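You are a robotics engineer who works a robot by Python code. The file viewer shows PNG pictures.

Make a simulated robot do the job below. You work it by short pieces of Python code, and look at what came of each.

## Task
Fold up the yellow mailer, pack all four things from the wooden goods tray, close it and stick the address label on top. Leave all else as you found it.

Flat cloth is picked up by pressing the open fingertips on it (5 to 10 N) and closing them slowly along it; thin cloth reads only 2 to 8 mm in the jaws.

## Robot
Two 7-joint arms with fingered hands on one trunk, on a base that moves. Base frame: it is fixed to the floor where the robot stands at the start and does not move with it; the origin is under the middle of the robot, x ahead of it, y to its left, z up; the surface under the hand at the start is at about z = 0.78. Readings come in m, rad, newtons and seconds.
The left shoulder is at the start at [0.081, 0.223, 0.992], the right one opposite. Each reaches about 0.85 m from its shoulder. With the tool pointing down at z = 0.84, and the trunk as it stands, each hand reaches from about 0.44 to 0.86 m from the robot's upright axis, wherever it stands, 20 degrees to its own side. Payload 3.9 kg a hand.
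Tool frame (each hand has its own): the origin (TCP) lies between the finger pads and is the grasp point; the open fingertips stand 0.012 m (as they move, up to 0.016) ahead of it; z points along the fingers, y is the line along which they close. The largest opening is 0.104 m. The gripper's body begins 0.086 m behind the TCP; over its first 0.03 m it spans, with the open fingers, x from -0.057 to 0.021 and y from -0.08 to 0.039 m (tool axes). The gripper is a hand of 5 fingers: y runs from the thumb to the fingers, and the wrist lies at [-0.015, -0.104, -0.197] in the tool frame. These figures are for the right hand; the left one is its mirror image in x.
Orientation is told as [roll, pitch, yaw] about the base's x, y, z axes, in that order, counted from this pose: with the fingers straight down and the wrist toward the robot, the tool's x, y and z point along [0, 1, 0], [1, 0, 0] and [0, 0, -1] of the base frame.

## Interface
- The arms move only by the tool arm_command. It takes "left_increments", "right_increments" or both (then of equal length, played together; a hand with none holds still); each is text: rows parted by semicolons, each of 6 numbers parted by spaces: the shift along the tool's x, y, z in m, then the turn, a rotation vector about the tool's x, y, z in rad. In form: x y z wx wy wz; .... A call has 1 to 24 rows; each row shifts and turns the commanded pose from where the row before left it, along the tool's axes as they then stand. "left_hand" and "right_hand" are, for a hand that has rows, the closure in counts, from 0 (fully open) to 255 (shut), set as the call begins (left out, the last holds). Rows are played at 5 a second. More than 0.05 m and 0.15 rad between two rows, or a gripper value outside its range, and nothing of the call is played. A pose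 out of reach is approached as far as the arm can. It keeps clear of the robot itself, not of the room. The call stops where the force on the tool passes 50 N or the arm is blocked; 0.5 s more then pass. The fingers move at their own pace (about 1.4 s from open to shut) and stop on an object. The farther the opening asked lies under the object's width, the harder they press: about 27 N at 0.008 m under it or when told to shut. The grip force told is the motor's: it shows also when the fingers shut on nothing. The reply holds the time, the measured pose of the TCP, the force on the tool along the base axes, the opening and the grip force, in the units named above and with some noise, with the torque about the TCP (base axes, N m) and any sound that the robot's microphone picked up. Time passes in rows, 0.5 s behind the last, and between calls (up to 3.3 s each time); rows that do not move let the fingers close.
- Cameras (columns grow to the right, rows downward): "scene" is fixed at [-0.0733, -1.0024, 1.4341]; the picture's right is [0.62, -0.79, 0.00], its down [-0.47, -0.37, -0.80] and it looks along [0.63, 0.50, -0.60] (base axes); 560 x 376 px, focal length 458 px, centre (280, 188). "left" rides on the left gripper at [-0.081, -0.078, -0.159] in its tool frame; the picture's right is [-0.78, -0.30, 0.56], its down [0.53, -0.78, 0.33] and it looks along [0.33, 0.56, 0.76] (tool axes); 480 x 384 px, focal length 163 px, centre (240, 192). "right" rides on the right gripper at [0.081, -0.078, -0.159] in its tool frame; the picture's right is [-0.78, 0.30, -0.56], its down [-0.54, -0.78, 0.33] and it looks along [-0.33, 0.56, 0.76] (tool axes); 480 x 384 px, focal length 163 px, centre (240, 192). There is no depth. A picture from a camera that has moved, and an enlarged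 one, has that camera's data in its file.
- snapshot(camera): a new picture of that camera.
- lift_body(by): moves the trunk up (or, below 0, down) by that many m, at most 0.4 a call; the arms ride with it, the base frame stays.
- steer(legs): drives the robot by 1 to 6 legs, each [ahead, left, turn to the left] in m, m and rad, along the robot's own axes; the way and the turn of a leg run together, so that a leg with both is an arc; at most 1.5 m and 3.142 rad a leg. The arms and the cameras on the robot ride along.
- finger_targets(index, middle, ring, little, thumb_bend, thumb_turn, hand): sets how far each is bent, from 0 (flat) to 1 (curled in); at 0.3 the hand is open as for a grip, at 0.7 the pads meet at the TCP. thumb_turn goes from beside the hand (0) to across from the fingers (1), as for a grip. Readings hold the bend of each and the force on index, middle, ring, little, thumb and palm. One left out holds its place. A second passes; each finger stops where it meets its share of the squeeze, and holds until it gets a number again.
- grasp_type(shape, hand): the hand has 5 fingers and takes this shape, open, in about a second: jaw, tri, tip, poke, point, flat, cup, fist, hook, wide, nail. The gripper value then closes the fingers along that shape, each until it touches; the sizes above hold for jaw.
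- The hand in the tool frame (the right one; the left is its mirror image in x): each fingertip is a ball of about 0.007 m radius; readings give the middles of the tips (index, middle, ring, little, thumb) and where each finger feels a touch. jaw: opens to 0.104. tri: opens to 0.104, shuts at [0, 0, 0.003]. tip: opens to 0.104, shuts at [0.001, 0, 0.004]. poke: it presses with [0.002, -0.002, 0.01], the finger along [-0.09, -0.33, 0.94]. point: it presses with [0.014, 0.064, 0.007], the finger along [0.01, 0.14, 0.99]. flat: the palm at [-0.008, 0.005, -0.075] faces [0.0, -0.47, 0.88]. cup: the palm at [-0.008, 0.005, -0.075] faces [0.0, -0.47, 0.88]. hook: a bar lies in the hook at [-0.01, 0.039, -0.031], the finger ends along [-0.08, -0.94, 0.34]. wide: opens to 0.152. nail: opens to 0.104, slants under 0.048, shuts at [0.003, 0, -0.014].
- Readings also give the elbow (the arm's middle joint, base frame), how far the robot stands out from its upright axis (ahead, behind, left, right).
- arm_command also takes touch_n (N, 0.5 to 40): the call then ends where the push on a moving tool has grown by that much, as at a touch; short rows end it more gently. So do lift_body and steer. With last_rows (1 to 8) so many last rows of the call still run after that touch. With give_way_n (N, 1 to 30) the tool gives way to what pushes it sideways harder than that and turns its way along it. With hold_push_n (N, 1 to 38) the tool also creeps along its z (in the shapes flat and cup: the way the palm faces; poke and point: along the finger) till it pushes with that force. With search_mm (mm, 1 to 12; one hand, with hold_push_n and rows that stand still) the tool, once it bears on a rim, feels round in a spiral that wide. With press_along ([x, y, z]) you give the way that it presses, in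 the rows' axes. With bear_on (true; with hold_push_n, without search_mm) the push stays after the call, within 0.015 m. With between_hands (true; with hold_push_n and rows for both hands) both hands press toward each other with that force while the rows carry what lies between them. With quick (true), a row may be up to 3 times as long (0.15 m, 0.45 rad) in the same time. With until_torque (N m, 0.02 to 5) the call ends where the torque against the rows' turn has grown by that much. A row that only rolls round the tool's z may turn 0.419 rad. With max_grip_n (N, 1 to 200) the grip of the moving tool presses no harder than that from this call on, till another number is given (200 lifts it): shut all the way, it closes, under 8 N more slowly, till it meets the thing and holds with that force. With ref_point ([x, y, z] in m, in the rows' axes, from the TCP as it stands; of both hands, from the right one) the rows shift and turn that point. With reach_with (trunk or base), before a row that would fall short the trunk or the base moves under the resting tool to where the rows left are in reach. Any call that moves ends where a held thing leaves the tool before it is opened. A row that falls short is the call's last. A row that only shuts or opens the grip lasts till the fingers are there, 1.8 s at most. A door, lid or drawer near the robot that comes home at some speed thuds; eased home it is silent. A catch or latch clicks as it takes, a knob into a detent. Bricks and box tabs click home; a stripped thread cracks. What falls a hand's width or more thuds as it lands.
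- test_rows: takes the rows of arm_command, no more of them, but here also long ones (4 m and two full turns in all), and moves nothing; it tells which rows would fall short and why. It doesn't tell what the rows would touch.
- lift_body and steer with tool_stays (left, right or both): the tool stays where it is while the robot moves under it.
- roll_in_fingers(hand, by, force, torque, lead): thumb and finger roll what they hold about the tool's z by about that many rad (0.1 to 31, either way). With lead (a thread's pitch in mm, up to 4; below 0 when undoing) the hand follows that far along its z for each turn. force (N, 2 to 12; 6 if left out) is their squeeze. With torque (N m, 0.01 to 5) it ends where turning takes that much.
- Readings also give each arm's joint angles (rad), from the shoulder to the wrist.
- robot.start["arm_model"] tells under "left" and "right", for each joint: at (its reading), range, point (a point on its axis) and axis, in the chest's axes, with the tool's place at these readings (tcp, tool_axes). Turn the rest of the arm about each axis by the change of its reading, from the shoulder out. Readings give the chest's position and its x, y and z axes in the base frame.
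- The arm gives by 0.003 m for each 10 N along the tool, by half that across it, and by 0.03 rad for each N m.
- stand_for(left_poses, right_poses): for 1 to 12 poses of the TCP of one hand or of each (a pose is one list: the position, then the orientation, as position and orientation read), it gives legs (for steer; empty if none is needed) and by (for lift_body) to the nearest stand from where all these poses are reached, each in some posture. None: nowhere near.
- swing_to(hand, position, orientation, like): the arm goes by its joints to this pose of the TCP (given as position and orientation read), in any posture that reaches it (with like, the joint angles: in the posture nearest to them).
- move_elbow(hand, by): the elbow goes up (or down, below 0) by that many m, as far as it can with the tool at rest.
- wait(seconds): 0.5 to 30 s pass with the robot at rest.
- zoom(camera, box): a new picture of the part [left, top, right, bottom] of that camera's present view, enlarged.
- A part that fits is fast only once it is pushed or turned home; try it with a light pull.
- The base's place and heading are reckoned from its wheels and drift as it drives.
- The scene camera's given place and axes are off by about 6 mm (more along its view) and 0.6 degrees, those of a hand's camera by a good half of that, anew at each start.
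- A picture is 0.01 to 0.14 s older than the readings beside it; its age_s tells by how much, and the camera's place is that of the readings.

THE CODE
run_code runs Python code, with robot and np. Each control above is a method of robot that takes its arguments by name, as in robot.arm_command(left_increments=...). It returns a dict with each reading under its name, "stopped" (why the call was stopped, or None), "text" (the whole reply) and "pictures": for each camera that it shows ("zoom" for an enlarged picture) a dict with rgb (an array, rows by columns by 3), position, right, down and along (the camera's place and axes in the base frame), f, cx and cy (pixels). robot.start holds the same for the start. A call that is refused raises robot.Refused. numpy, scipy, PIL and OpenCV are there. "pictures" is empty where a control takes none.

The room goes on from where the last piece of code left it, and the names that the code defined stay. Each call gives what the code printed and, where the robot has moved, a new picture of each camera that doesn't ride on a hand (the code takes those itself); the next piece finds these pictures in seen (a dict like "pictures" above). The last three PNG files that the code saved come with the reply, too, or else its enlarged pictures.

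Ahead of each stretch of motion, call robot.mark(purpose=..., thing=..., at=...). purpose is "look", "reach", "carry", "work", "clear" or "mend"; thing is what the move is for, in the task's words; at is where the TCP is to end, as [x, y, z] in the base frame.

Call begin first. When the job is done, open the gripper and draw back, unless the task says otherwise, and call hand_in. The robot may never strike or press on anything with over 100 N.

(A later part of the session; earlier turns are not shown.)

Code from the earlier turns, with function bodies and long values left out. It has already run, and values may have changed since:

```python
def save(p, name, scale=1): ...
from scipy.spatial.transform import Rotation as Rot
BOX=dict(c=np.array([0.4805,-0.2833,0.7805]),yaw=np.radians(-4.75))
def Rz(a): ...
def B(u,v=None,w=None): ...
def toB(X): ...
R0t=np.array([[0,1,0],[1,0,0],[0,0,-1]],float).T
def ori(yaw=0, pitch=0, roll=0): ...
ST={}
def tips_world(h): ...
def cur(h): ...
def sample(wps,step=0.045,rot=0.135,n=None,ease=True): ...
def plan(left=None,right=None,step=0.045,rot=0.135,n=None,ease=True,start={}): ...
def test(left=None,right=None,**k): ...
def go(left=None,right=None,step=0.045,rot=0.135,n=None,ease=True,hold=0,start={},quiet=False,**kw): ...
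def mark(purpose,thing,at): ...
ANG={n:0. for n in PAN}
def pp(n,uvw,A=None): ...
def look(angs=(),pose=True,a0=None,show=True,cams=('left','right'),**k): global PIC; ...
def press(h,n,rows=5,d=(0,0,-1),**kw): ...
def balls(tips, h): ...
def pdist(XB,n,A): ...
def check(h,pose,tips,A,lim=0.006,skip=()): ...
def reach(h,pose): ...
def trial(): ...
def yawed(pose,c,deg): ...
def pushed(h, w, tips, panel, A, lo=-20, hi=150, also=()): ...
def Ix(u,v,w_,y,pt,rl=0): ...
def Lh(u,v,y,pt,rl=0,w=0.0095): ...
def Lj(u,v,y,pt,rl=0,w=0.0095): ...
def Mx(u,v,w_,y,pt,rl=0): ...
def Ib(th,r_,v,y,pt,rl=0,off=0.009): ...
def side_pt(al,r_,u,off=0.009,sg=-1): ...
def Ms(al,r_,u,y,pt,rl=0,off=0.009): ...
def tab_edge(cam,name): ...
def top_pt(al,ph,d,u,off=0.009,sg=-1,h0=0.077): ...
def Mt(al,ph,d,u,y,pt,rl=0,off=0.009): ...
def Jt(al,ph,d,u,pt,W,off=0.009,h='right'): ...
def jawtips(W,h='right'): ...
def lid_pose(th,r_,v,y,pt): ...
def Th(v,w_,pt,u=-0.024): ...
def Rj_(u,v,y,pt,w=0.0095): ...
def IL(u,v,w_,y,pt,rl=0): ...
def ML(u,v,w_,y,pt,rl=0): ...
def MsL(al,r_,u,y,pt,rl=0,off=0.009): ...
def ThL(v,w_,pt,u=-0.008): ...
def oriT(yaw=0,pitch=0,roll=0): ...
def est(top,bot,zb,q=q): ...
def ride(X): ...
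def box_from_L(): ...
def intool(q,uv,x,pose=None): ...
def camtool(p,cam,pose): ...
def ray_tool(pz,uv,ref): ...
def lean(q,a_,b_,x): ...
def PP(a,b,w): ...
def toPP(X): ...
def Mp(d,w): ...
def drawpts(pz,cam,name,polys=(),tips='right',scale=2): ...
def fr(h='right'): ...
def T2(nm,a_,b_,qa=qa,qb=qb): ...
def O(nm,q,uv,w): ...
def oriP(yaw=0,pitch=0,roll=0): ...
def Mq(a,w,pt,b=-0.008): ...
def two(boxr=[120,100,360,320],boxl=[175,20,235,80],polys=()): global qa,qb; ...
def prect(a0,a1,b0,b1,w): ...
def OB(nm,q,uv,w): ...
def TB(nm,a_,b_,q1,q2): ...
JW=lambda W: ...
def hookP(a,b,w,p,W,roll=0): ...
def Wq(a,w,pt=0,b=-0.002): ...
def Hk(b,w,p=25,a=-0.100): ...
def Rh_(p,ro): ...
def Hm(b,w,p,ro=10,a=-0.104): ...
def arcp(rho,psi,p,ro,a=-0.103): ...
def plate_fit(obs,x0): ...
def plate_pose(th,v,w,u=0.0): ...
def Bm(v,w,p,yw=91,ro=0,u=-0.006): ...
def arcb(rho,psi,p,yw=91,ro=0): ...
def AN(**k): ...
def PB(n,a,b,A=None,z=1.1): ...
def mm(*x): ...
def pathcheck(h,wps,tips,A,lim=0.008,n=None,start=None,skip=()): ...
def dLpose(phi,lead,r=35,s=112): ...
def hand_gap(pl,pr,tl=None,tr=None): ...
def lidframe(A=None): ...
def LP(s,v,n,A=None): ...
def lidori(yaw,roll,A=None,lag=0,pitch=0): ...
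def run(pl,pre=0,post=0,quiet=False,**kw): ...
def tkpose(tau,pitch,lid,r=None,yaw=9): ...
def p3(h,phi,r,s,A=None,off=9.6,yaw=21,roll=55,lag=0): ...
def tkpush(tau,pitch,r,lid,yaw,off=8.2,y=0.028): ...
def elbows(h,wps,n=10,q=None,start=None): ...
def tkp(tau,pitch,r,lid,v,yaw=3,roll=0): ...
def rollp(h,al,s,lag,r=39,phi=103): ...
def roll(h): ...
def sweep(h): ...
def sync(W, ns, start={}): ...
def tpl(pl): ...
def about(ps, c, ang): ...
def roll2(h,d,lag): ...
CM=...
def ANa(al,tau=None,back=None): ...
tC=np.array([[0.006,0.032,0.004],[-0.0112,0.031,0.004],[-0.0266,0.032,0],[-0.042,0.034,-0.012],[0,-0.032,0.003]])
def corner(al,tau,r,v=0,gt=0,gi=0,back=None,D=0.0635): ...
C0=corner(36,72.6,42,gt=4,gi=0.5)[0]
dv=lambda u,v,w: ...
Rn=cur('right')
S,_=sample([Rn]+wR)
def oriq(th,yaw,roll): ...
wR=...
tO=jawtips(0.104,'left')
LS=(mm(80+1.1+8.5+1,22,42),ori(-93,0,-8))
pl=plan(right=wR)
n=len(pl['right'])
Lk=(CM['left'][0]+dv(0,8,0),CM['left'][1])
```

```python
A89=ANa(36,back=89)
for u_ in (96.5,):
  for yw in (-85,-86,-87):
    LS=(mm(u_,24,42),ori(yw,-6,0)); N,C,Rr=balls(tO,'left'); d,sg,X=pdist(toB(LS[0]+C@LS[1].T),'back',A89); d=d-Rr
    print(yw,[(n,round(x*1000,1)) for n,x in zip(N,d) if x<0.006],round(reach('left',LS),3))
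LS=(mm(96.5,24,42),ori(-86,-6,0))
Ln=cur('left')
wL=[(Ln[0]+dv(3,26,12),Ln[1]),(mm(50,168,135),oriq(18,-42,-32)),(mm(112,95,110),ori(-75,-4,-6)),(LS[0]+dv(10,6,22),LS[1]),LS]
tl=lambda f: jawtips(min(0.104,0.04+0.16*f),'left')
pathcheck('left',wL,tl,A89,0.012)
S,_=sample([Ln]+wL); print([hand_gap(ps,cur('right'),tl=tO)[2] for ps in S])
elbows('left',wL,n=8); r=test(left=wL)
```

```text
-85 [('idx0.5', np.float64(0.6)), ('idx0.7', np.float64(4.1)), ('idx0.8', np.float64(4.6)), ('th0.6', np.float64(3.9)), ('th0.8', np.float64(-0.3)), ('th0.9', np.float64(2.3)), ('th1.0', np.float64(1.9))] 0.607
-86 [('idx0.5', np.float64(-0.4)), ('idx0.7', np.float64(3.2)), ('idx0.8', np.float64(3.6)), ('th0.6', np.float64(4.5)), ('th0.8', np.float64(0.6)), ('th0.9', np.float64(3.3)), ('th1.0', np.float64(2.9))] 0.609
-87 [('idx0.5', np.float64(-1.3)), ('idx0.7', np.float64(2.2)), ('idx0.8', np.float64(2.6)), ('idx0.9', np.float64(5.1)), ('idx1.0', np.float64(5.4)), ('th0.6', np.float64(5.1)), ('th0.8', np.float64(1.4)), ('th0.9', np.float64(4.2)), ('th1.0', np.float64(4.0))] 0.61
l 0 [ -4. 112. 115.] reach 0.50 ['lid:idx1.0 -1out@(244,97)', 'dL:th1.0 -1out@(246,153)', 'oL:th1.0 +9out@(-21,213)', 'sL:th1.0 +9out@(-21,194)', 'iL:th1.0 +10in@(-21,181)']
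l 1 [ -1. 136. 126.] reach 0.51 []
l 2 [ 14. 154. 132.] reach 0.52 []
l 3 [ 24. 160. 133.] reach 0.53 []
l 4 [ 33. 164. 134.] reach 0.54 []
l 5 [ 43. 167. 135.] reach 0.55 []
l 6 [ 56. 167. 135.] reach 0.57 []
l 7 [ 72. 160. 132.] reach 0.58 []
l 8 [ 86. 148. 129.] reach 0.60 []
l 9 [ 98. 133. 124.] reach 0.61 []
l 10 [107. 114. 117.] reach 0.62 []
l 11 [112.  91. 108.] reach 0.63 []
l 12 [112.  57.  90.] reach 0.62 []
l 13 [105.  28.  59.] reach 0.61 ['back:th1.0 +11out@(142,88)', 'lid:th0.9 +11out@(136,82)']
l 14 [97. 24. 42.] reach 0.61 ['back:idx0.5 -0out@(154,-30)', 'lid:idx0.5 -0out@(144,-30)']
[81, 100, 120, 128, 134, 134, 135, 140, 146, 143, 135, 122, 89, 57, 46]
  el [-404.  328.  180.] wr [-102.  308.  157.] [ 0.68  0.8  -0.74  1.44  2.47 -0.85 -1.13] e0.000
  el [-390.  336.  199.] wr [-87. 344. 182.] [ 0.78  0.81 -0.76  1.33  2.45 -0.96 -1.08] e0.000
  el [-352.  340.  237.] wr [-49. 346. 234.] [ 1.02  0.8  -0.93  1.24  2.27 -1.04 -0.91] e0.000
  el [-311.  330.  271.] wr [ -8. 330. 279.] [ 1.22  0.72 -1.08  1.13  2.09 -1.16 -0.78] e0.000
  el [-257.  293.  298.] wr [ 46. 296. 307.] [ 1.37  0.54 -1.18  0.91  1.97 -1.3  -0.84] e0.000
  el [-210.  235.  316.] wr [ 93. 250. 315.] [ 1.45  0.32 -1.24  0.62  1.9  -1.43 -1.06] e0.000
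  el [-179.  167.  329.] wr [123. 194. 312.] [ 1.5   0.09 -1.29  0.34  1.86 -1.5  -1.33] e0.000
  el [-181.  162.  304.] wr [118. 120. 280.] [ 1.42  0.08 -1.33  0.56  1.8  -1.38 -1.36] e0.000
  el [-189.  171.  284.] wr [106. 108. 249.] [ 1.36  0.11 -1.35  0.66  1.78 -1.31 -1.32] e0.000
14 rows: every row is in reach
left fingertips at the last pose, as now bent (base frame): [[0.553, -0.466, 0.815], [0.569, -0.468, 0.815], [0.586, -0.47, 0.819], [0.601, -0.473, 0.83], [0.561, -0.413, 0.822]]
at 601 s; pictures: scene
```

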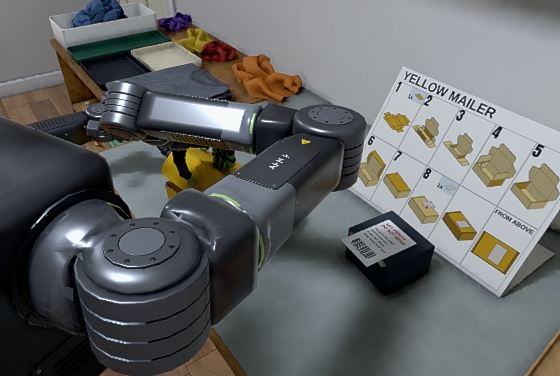

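```python
RS=oriq(0,-30,-45); pS=mm(89.5,74,53)-RS@tO[0]; LS=(pS,RS)
print(np.round(toB(pS)*1000),np.round(toB(LS[0]+tO@LS[1].T)*1000,1).tolist(),check('left',LS,tO,ANa(36,back=90),0.025))
wL=[(Ln[0]+dv(3,26,12),Ln[1]),(mm(42,150,118),oriq(20,-28,-50)),(pS+dv(14,20,28),oriq(3,-30,-46)),LS]
tl=lambda f: jawtips(min(0.104,0.04+0.11*f),'left')
pathcheck('left',wL,tl,A89,0.012,n=10)
elbows('left',wL,n=4); r=test(left=wL,n=10)
```

```text
[ 42. 109.  51.] [[89.5, 74.0, 53.0], [95.2, 83.8, 40.3], [103.4, 96.2, 31.1], [112.9, 118.5, 33.9], [-11.1, 137.8, 49.5]] ['back:idx1.0 +2out@(131,74)', 'lid:idx0.8 +6out@(136,85)', 'efL:th1.0 +12out@(-121,188)', 'ebL:idx0.5 +14in@(163,100)', 'dL:idx0.5 +10in@(145,91)', 'oL:th1.0 +9out@(-11,168)', 'sL:idx0.5 +13out@(95,211)', 'iL:idx0.5 +13out@(95,190)', 'table:ring1.0 +24']
l 0 [ -4. 112. 115.] reach 0.50 ['lid:idx1.0 -1out@(244,97)', 'dL:th1.0 -1out@(246,153)', 'oL:th1.0 +9out@(-21,213)', 'sL:th1.0 +9out@(-21,194)', 'iL:th1.0 +10in@(-21,181)']
l 1 [ -2. 131. 124.] reach 0.51 []
l 2 [ 12. 144. 126.] reach 0.52 []
l 3 [ 22. 146. 125.] reach 0.53 []
l 4 [ 30. 148. 123.] reach 0.55 []
l 5 [ 38. 149. 120.] reach 0.56 []
l 6 [ 44. 150. 116.] reach 0.57 []
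l 7 [ 49. 145. 106.] reach 0.58 []
l 8 [ 54. 135.  89.] reach 0.60 []
l 9 [ 49. 117.  62.] reach 0.60 ['back:idx1.0 +8out@(143,82)', 'lid:idx1.0 +10out@(133,82)']
l 10 [ 42. 109.  51.] reach 0.59 ['back:idx1.0 +1out@(131,74)', 'lid:idx0.8 +5out@(137,85)', 'efL:th1.0 +12out@(-121,188)', 'dL:idx0.5 +9in@(146,92)', 'oL:th1.0 +9out@(-11,168)']
  el [-404.  328.  180.] wr [-102.  308.  157.] [ 0.68  0.8  -0.74  1.44  2.47 -0.85 -1.13] e0.000
  el [-381.  334.  201.] wr [-78. 340. 181.] [ 0.82  0.8  -0.8   1.3   2.44 -0.96 -1.02] e0.000
  el [-325.  325.  238.] wr [-23. 341. 216.] [ 1.07  0.71 -1.01  1.09  2.3  -1.1  -0.73] e0.000
  el [-267.  285.  255.] wr [ 31. 318. 209.] [ 1.21  0.52 -1.17  0.79  2.21 -1.26 -0.57] e0.000
  el [-271.  281.  240.] wr [ 26. 291. 180.] [ 1.17  0.51 -1.21  0.84  2.18 -1.21 -0.51] e0.000
10 rows: every row is in reach
left fingertips at the last pose, as now bent (base frame): [[0.531, -0.372, 0.832], [0.539, -0.363, 0.82], [0.549, -0.352, 0.811], [0.561, -0.337, 0.809], [0.491, -0.336, 0.829]]
at 601 s; pictures: scene
```

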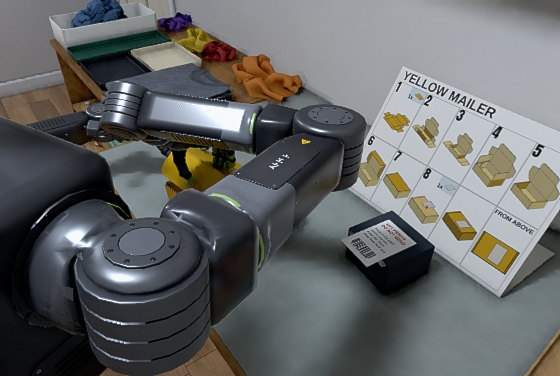

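```python
mark('reach','back wall of the yellow mailer',pS)
go(left=wL,n=12,left_hand=0); fr('left'); fr('right')
look((),pose=False)
```

```text
> left joints allow a turn about the tool's z of: [0.349, -2.094]
L tcpB [ 42.8 109.8  51.4] ypr [-30.1  -0.2 -44.7] F_B [-0.5 -0.7 -0.3] w 0.099 ff [0.0, 0.0, 0.0, 0.0, 0.0, 0.1] q [ 1.15  0.5  -1.16  0.83  2.13 -1.23 -0.51]
R tcpB [-59.3   0.3 157.2] ypr [-0.2  8.4  0. ] F_B [-0.2  0.8  0.5] w 0.0505 ff [0.2, 0.2, 0.0, 0.1, 0.0, 0.1] q [ 1.52  0.09 -1.58  1.94  0.74 -1.96  1.96]
{'bend': [0.3, 0.3, 0.3, 0.3, 0.34, 0.97], 'finger forces': [0.0, 0.0, 0.0, 0.0, 0.0, 0.1], 'gripper_width': 0.099, 'gripper_force': 0.0, 'touch': [[-0.0065, 0.0211, 0.0063], None, None, None, [-0.0041, -0.0319, 0.0121]], 'mean force': [0.3, 0.15, 0.66], 'fingertips': [[-0.0058, 0.0578, 0.0035], [0.0106, 0.0589, 0.0047], [0.0284, 0.0594, -0.0004], [0.0424, 0.0575, -0.0193], [0.0007, -0.0596, 0.0022]]}
{'bend': [0.5, 0.51, 0.51, 0.51, 0.51, 1.0], 'finger forces': [0.2, 0.2, 0.0, 0.1, 0.0, 0.1], 'gripper_width': 0.0505, 'gripper_force': 0.0, 'touch': [[0.0057, 0.0275, 0.0076], [-0.0126, 0.0303, 0.0108], None, None, None], 'mean force': [0.12, -0.01, 0.64], 'fingertips': [[0.0061, 0.0316, 0.0036], [-0.0113, 0.0318, 0.0032], [-0.0283, 0.0328, -0.0003], [-0.043, 0.035, -0.0115], [-0.0002, -0.0331, 0.0025]]}
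at 604 s; pictures: scene, l.png, r.png
```

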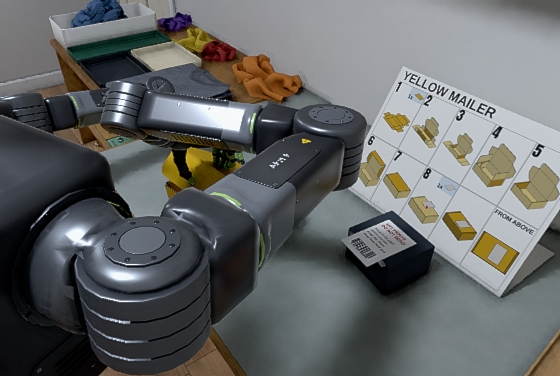

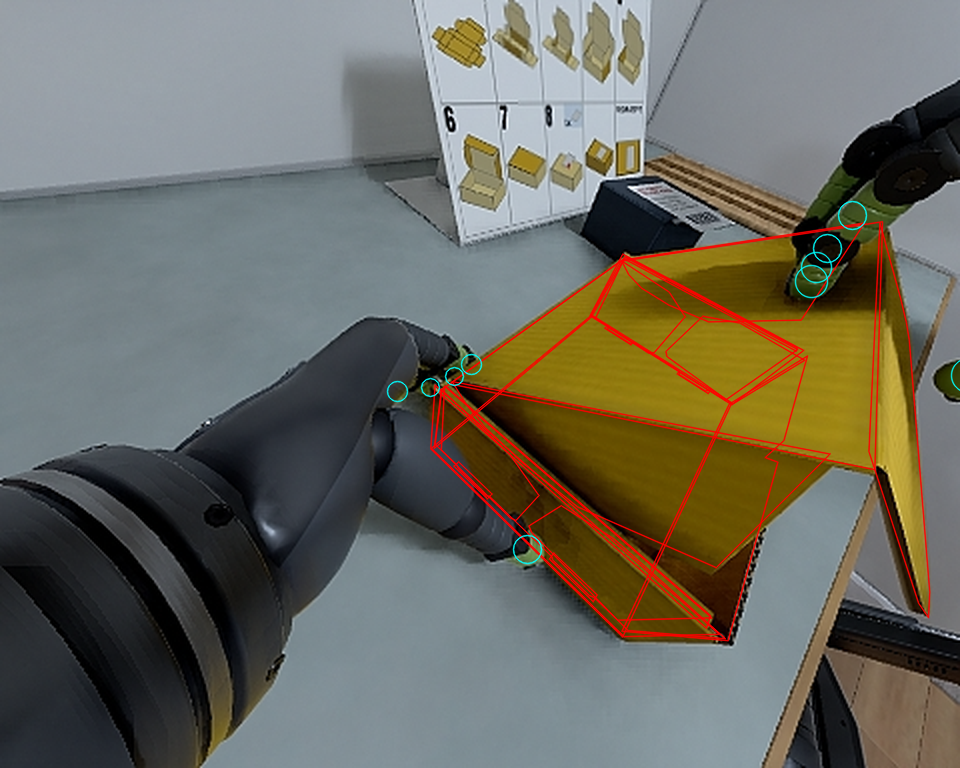

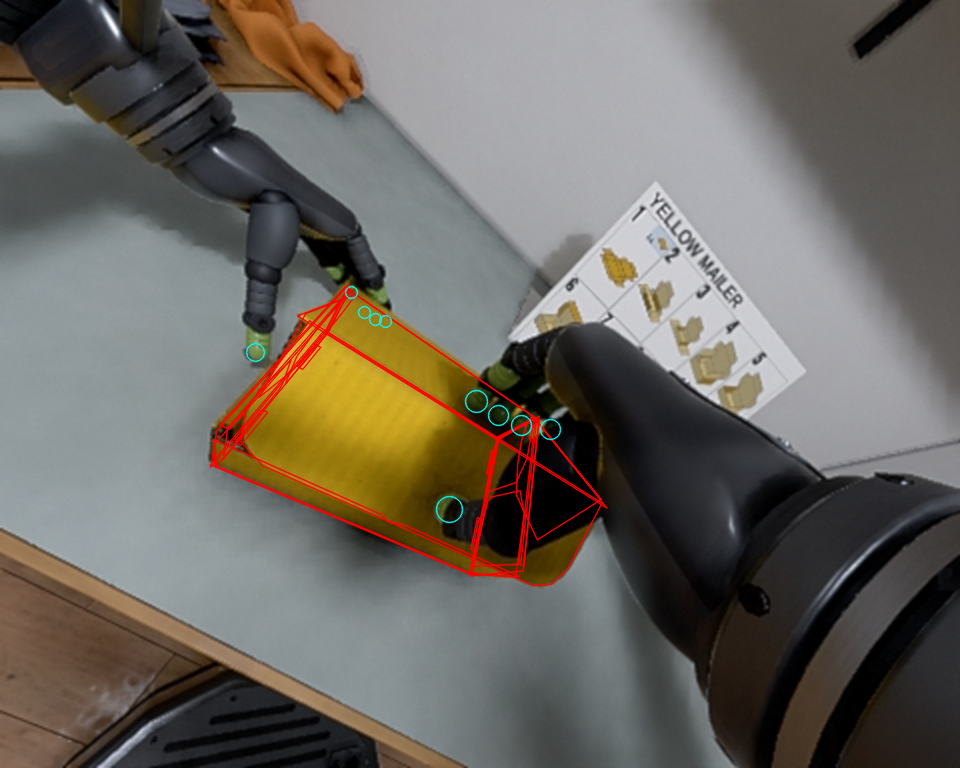

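```python
W1=[corner(35,85,40,back=90)[0],corner(32,107,37,back=88.5)[0]]
pl=sync({'right':W1},[3,4])
if tpl(pl):
    mark('work','tuck flap of the yellow mailer',corner(19,103,36,back=88.5)[0][0])
    run(pl,post=2); fr('left'); fr('right')
    ANG.update(ANa(32,105,88.5)); look((),pose=False)
```

```text
every row is in reach
  > left_mean force: [-0.23, 0.12, -0.21]
  > right_mean force: [-1.97, 1.1, 3.12]
  > right_touch: [[0.006, 0.0268, 0.0082], [-0.0116, 0.0293, 0.009], -, -, [-0.0001, -0.0274, 0.0066]]
  > right joints allow a turn about the tool's z of: [1.047, -1.571]
L tcpB [ 43.5 108.9  50.7] ypr [-30.1  -0.2 -44.7] F_B [-0.1  0.9  0.6] w 0.099 ff [0.0, 0.0, 0.0, 0.1, 0.2, 0.0] q [ 1.16  0.5  -1.19  0.83  2.16 -1.22 -0.52]
R tcpB [-38.1  -0.6 134.7] ypr [-0.1 13.9  0.1] F_B [-2.3  0.   3.1] w 0.0504 ff [0.8, 0.8, 0.0, 0.1, 2.7, 0.1] q [ 1.59  0.09 -1.76  1.91  0.7  -1.86  2.05]
{'bend': [0.3, 0.3, 0.3, 0.3, 0.34, 0.97], 'finger forces': [0.0, 0.0, 0.0, 0.1, 0.2, 0.0], 'gripper_width': 0.099, 'gripper_force': 0.1, 'touch': [[-0.0065, 0.0211, 0.0063], None, None, None, [-0.0041, -0.0319, 0.0121]], 'mean force': [-0.23, 0.12, -0.21], 'fingertips': [[-0.0058, 0.0578, 0.0035], [0.0106, 0.0589, 0.0047], [0.0284, 0.0594, -0.0004], [0.0424, 0.0575, -0.0193], [0.0007, -0.0596, 0.0022]]}
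{'bend': [0.51, 0.5, 0.51, 0.51, 0.5, 1.0], 'finger forces': [0.8, 0.8, 0.0, 0.1, 2.7, 0.1], 'gripper_width': 0.0504, 'gripper_force': 0.1, 'touch': [[0.006, 0.0268, 0.0082], [-0.0116, 0.0293, 0.009], None, None, [-0.0001, -0.0274, 0.0066]], 'mean force': [-1.97, 1.1, 3.12], 'fingertips': [[0.0061, 0.0316, 0.0036], [-0.0112, 0.0321, 0.003], [-0.0283, 0.0328, -0.0003], [-0.043, 0.035, -0.0115], [-0.0002, -0.0331, 0.0025]]}
at 606 s; pictures: scene, l.png, r.png
```

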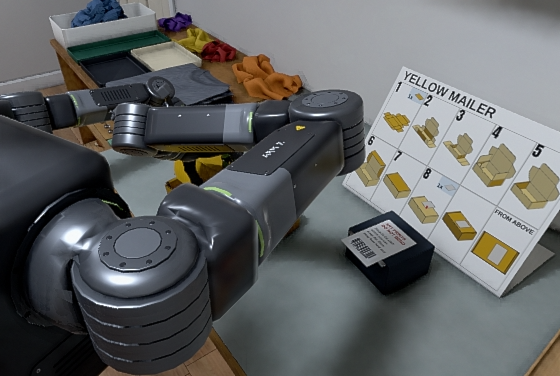

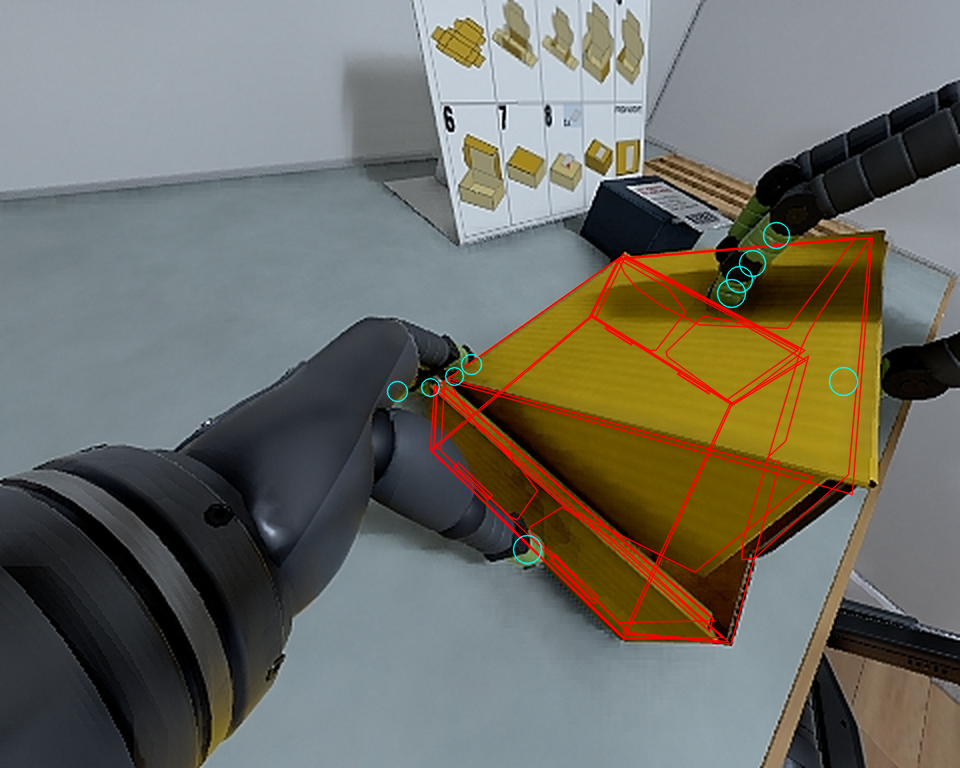

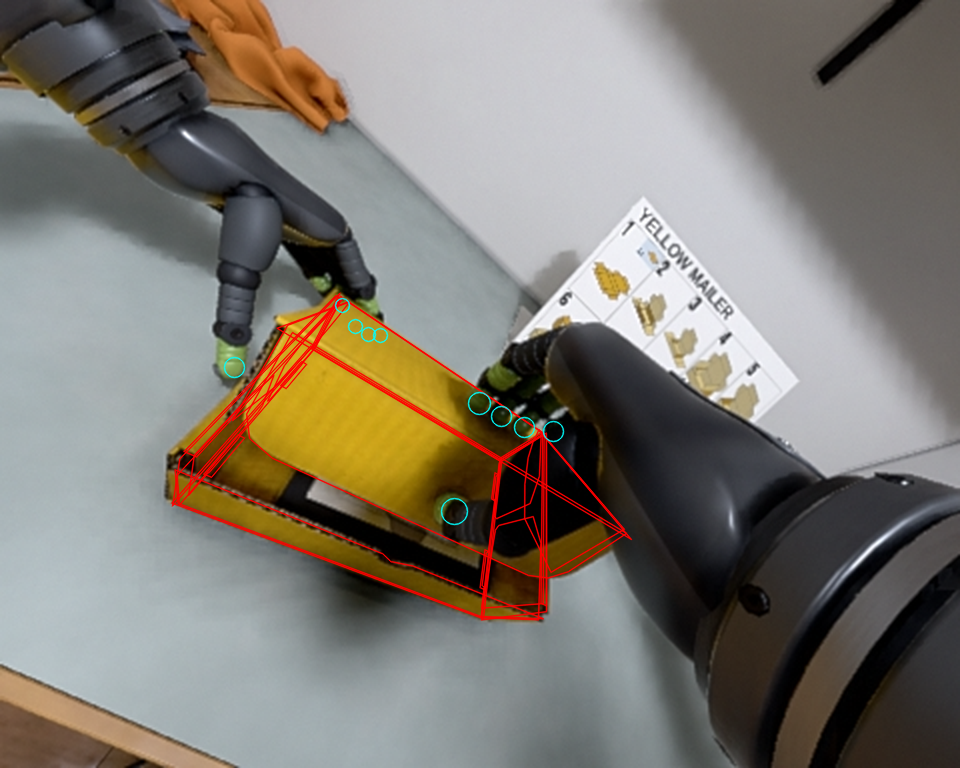

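```python
ANG.update(ANa(33,109,91)); Hn=B(lidframe()[0]); vax=Rz(BOX['yaw'])@np.array([0,1.,0])
def onlid(al,s,pit,v=0,off=8.3,back=91):
    A=ANa(al,95,back); R=ori(0,pit,0); return (LP(s,v+6,-off,A)-R@tC[0],R)
Cc=W1[-1]
W2=[about(Cc,Hn,6),about(Cc,Hn,11.5),onlid(17,128,23),onlid(9,134,16)]
for ps,al,ta in zip(W2,(27,21.5,17,9),(108,108,96,96)): print(np.round(toB(ps[0])*1000),check('right',ps,tC,ANa(al,ta,91),0.012))
pl=sync({'right':W2},[2,2,3,3],start={'right':Cc})
if tpl(pl):
    mark('work','lid of the yellow mailer',onlid(-1,138,8)[0])
    run(pl,post=2); fr('left'); fr('right')
    ANG.update(ANa(9,96,91)); look((),pose=False)
```

```text
[-45.  -0. 121.] ['lid:mid1.0 -2out@(258,-11)', 'tuck:th1.0 -2out@(345,-0)']
[-48.  -0. 109.] ['lid:mid1.0 -2out@(258,-11)', 'tuck:th1.0 -2out@(345,-0)']
[-73.  -0. 110.] ['lid:mid1.0 -1out@(280,-11)']
[-85.   0.  98.] ['lid:mid1.0 -1out@(286,-11)']
every row is in reach
  > left_mean force: [-0.17, -0.06, -0.07]
  > right_mean force: [2.09, -0.23, 2.23]
  > right_touch: [-, [-0.01, 0.0306, 0.0123], -, -, -]
  > right joints allow a turn about the tool's z of: [0.873, -1.92]
L tcpB [ 43.8 108.8  50.8] ypr [-30.1  -0.2 -44.7] F_B [ 0.  -0.2 -0.3] w 0.099 ff [0.0, 0.0, 0.0, 0.0, 0.1, 0.0] q [ 1.16  0.51 -1.19  0.84  2.16 -1.22 -0.52]
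R tcpB [-83.1  -1.6 100.4] ypr [-0.  16.1 -0.1] F_B [ 1.8 -0.1  2.4] w 0.0499 ff [0.0, 2.5, 0.0, 0.1, 0.0, 0.0] q [ 1.52 -0.01 -1.84  1.96  0.64 -1.96  2.19]
{'bend': [0.3, 0.3, 0.3, 0.3, 0.34, 0.97], 'finger forces': [0.0, 0.0, 0.0, 0.0, 0.1, 0.0], 'gripper_width': 0.099, 'gripper_force': 0.0, 'touch': [[-0.0065, 0.0211, 0.0063], None, None, None, [-0.0041, -0.0319, 0.0121]], 'mean force': [-0.17, -0.06, -0.07], 'fingertips': [[-0.0058, 0.0578, 0.0035], [0.0106, 0.0589, 0.0047], [0.0284, 0.0594, -0.0004], [0.0424, 0.0575, -0.0193], [0.0007, -0.0596, 0.0022]]}
{'bend': [0.51, 0.51, 0.51, 0.51, 0.5, 1.0], 'finger forces': [0.0, 2.5, 0.0, 0.1, 0.0, 0.0], 'gripper_width': 0.0499, 'gripper_force': 0.0, 'touch': [None, [-0.01, 0.0306, 0.0123], None, None, None], 'mean force': [2.09, -0.23, 2.23], 'fingertips': [[0.0068, 0.0318, 0.0038], [-0.0112, 0.0321, 0.003], [-0.0283, 0.0328, -0.0003], [-0.043, 0.035, -0.0115], [-0.0002, -0.0331, 0.0025]]}
at 609 s; pictures: scene, l.png, r.png
```

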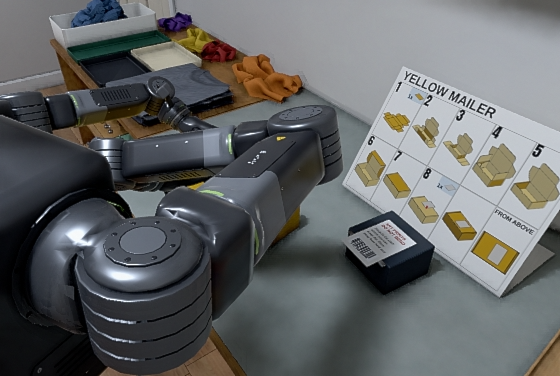

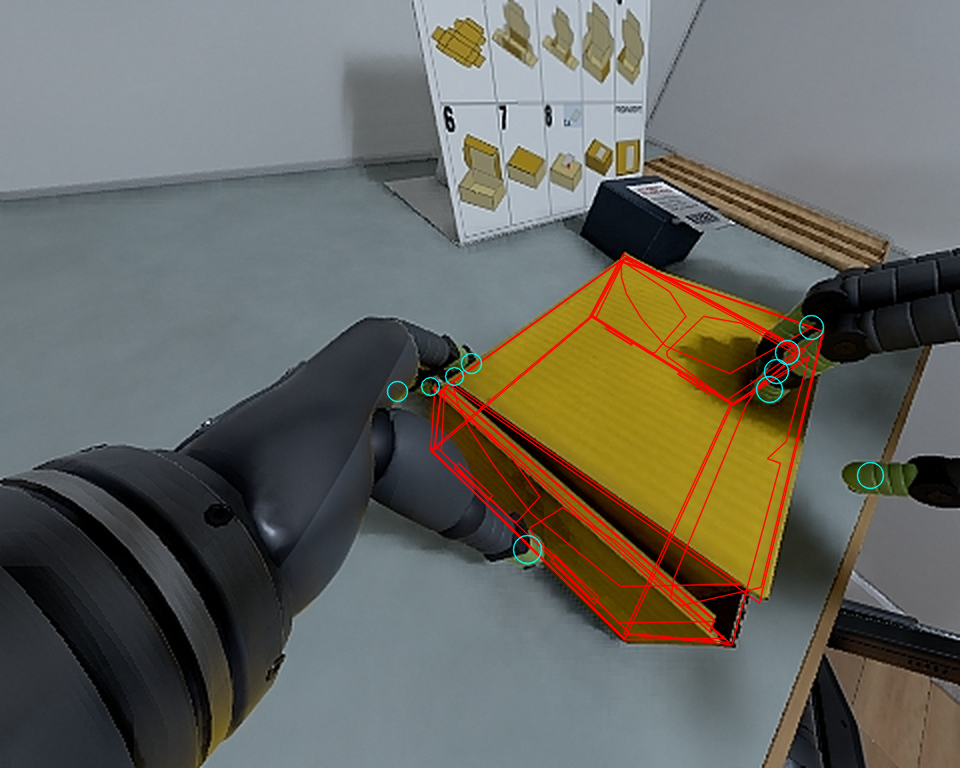

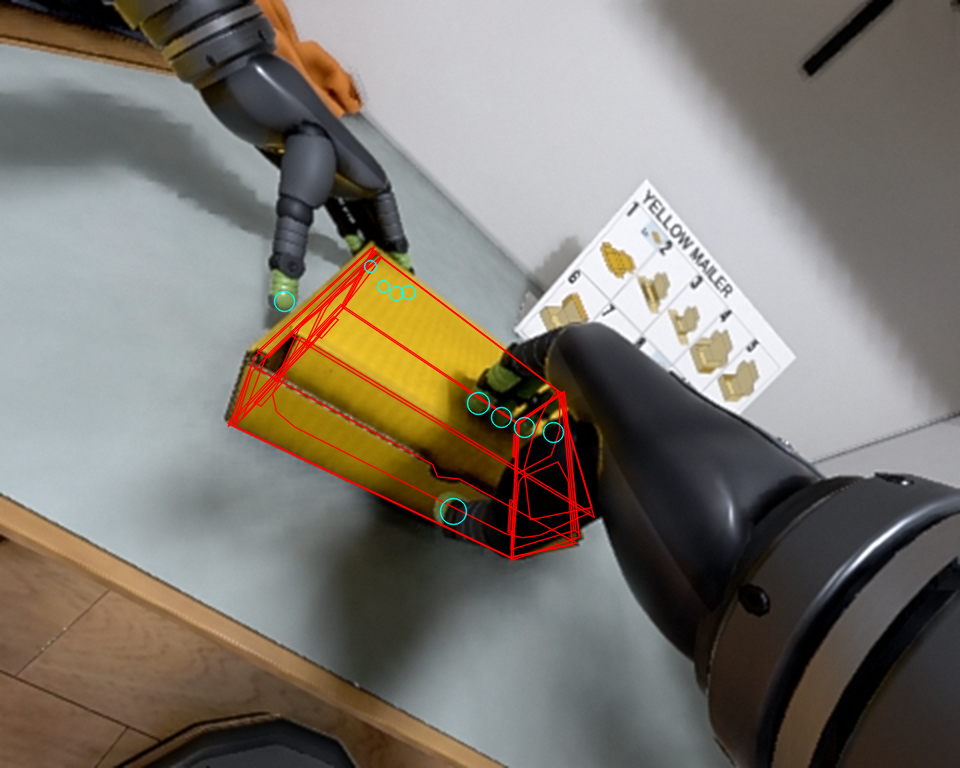

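```python
p,R=cur('right'); Wd=[(p+dv(0,0,-36),R)]
pl={'right':list(plan(right=Wd,n=9,ease=False)['right'])}
if tpl(pl):
    run(pl,touch_n=7); fr('right')
    ANG.update(ANa(-1,90,91)); look((),pose=False)
    print(np.round(toB(tips_world('right'))*1000,1))
```

```text
every row is in reach
STOPPED: stopped in row 6 (right hand): the force on the tool changed by as much as was asked; the commanded pose now lies on the row's line, as far along as the tool got
  > right_touch: [-, [-0.009, 0.0297, 0.0116], -, -, -]
  > right joints allow a turn about the tool's z of: [0.873, -1.92]
  > stopped in row 6 (right hand): the force on the tool changed by as much as was asked; the commanded pose now lies on the row's line, as far along as the tool got
L tcpB [ 43.9 108.6  50.7] ypr [-30.4  -0.  -44.7] F_B [-0.2 -0.5 -0.1] w 0.099 ff [0.1, 0.1, 0.0, 0.0, 0.0, 0.1] q [ 1.16  0.51 -1.19  0.83  2.16 -1.22 -0.52]
R tcpB [-84.1   0.9  85.8] ypr [-0.1 16.2 -0.1] F_B [-0.9 -1.1  2.2] w 0.0493 ff [0.1, 2.3, 0.0, 0.1, 0.0, 0.1] q [ 1.49 -0.01 -1.87  1.94  0.6  -1.95  2.2 ]
{'bend': [0.51, 0.52, 0.51, 0.51, 0.5, 1.0], 'finger forces': [0.1, 2.3, 0.0, 0.1, 0.0, 0.1], 'gripper_width': 0.0493, 'gripper_force': 0.0, 'touch': [None, [-0.009, 0.0297, 0.0116], None, None, None], 'mean force': [2.09, -0.23, 2.23], 'fingertips': [[0.0061, 0.0319, 0.0034], [-0.0105, 0.0306, 0.0043], [-0.0283, 0.0328, -0.0003], [-0.043, 0.035, -0.0115], [-0.0002, -0.0331, 0.0025]]}
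[[ -52.5    7.    91.4]
 [ -53.5   -9.6   90.2]
 [ -52.7  -27.4   95.3]
 [ -53.8  -42.1  106.7]
 [-115.1    0.8   74.2]]
at 611 s; pictures: scene, l.png, r.png
```

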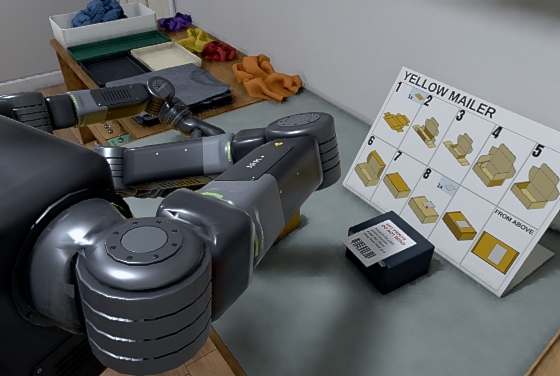

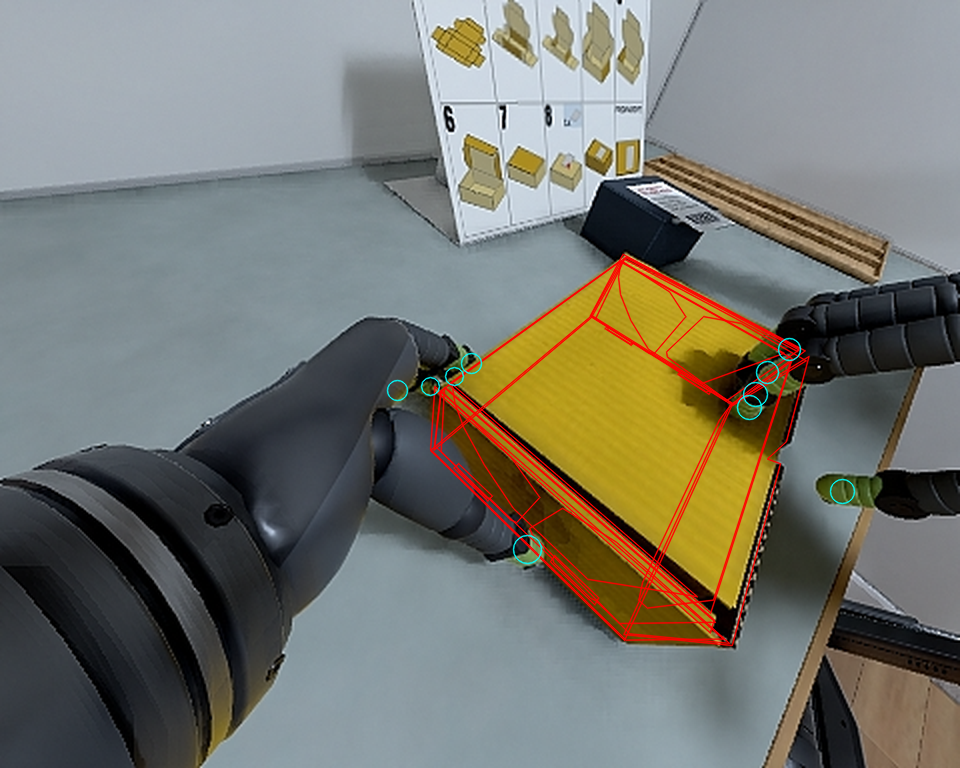

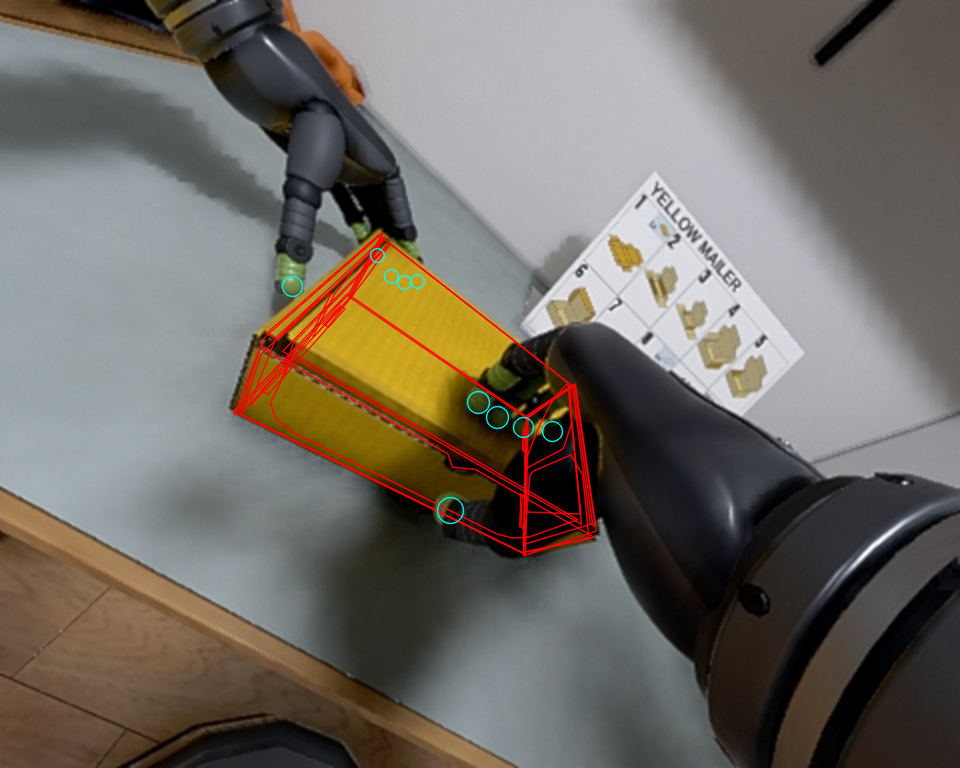

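```python
r=press('right',8,rows=8); fr('right'); print(np.round(toB(tips_world('right'))*1000,1))
look((),pose=False)
```

```text
> left_mean force: [-0.05, 0.04, 0.1]
  > right_mean force: [-1.64, -0.12, 6.66]
  > right_touch: [-, [-0.0103, 0.0312, 0.0123], -, -, -]
  > right joints allow a turn about the tool's z of: [0.873, -1.92]
L tcpB [ 43.3 108.7  50.7] ypr [-30.2   0.  -44.7] F_B [ 0.1  0.1 -0.1] w 0.099 ff [0.0, 0.1, 0.0, 0.1, 0.0, 0.0] q [ 1.16  0.5  -1.19  0.83  2.16 -1.22 -0.52]
R tcpB [-84.5   1.   84.8] ypr [-0.1 16.6 -0.1] F_B [-2.1 -0.3  6.9] w 0.0502 ff [0.0, 7.3, 0.0, 0.0, 0.1, 0.1] q [ 1.48 -0.02 -1.87  1.93  0.6  -1.95  2.2 ]
{'bend': [0.51, 0.51, 0.51, 0.51, 0.5, 1.0], 'finger forces': [0.0, 7.3, 0.0, 0.0, 0.1, 0.1], 'gripper_width': 0.0502, 'gripper_force': 0.1, 'touch': [None, [-0.0103, 0.0312, 0.0123], None, None, None], 'mean force': [-1.64, -0.12, 6.66], 'fingertips': [[0.0061, 0.0319, 0.0034], [-0.0106, 0.0321, 0.0037], [-0.0283, 0.0328, -0.0003], [-0.043, 0.035, -0.0115], [-0.0002, -0.0331, 0.0025]]}
[[ -52.9    7.    90.7]
 [ -52.7   -9.7   90.4]
 [ -53.2  -27.3   94.5]
 [ -54.3  -42.   105.9]
 [-115.5    0.8   72.9]]
at 612 s; pictures: scene, l.png, r.png
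```

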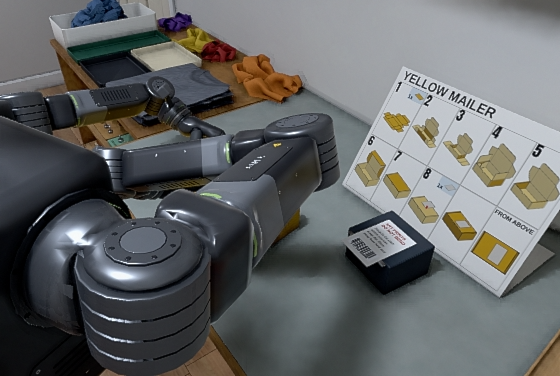

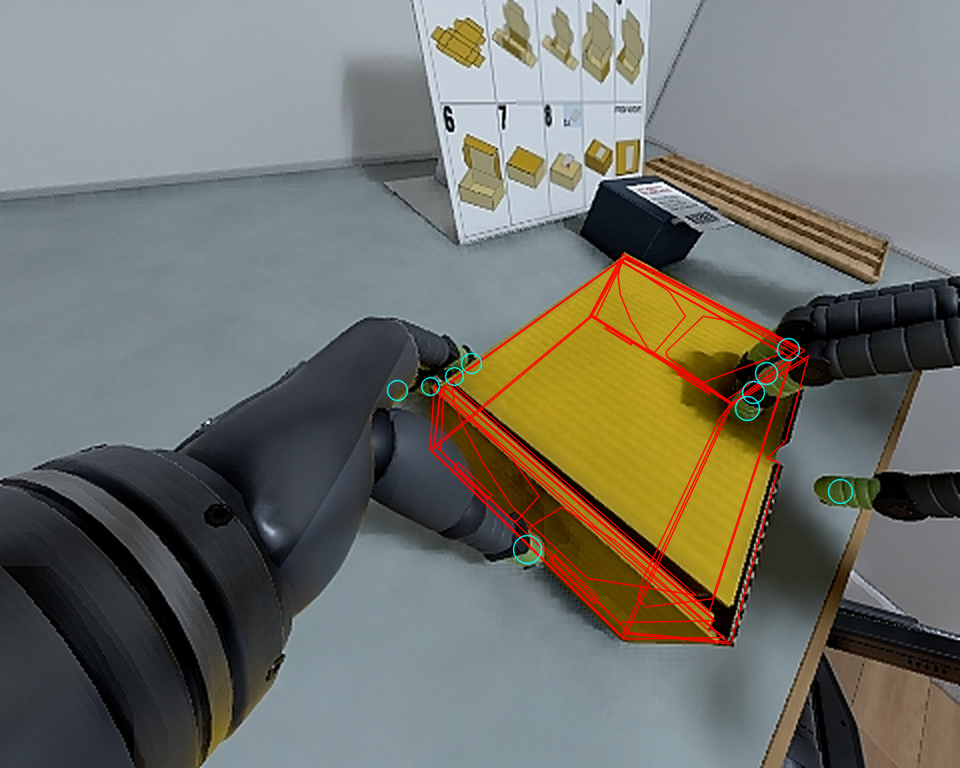

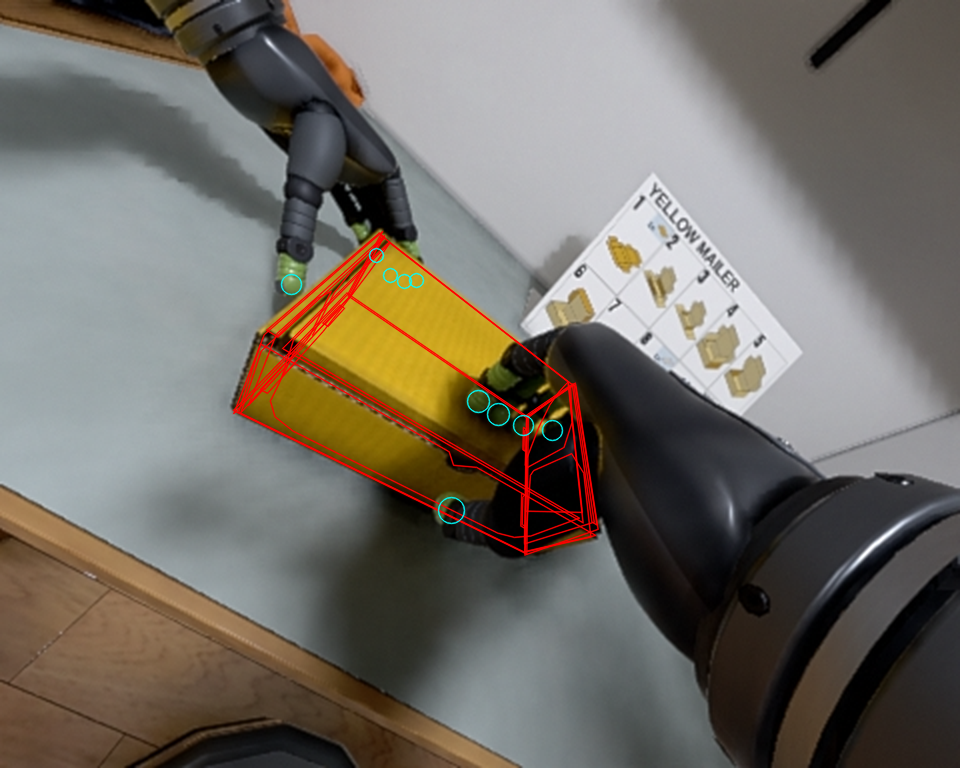

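```python
za=robot.zoom(camera='right',box=[105,105,305,290])['pictures']['zoom']
zb=robot.zoom(camera='left',box=[300,250,400,335])['pictures']['zoom']
zc=robot.zoom(camera='left',box=[290,115,420,235])['pictures']['zoom']
save(za,'a.png',2); save(zb,'b.png',2); save(zc,'c.png',2)
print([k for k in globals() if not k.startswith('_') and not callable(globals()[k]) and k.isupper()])
```

```text
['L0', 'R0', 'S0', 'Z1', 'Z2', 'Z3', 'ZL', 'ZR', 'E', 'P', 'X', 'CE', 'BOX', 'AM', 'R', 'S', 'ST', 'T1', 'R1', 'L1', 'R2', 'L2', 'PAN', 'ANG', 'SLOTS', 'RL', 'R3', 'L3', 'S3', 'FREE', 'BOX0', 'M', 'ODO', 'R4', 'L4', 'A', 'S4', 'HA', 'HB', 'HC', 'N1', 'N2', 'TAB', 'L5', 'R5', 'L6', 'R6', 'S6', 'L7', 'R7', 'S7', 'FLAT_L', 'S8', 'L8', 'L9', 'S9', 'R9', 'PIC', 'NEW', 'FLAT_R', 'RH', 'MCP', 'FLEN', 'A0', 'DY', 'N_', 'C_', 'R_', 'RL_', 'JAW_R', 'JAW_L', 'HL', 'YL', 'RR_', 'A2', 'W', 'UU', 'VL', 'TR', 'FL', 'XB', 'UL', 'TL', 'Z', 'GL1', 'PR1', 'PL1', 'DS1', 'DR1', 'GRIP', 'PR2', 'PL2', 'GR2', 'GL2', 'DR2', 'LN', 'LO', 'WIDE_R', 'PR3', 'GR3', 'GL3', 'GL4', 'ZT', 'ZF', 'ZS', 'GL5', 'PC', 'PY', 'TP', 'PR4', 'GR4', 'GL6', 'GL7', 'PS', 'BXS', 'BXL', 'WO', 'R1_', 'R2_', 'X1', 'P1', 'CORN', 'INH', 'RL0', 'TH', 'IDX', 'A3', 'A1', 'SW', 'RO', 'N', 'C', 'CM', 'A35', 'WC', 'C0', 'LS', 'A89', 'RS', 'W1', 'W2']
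at 612 s; pictures: a.png, b.png, c.png
```

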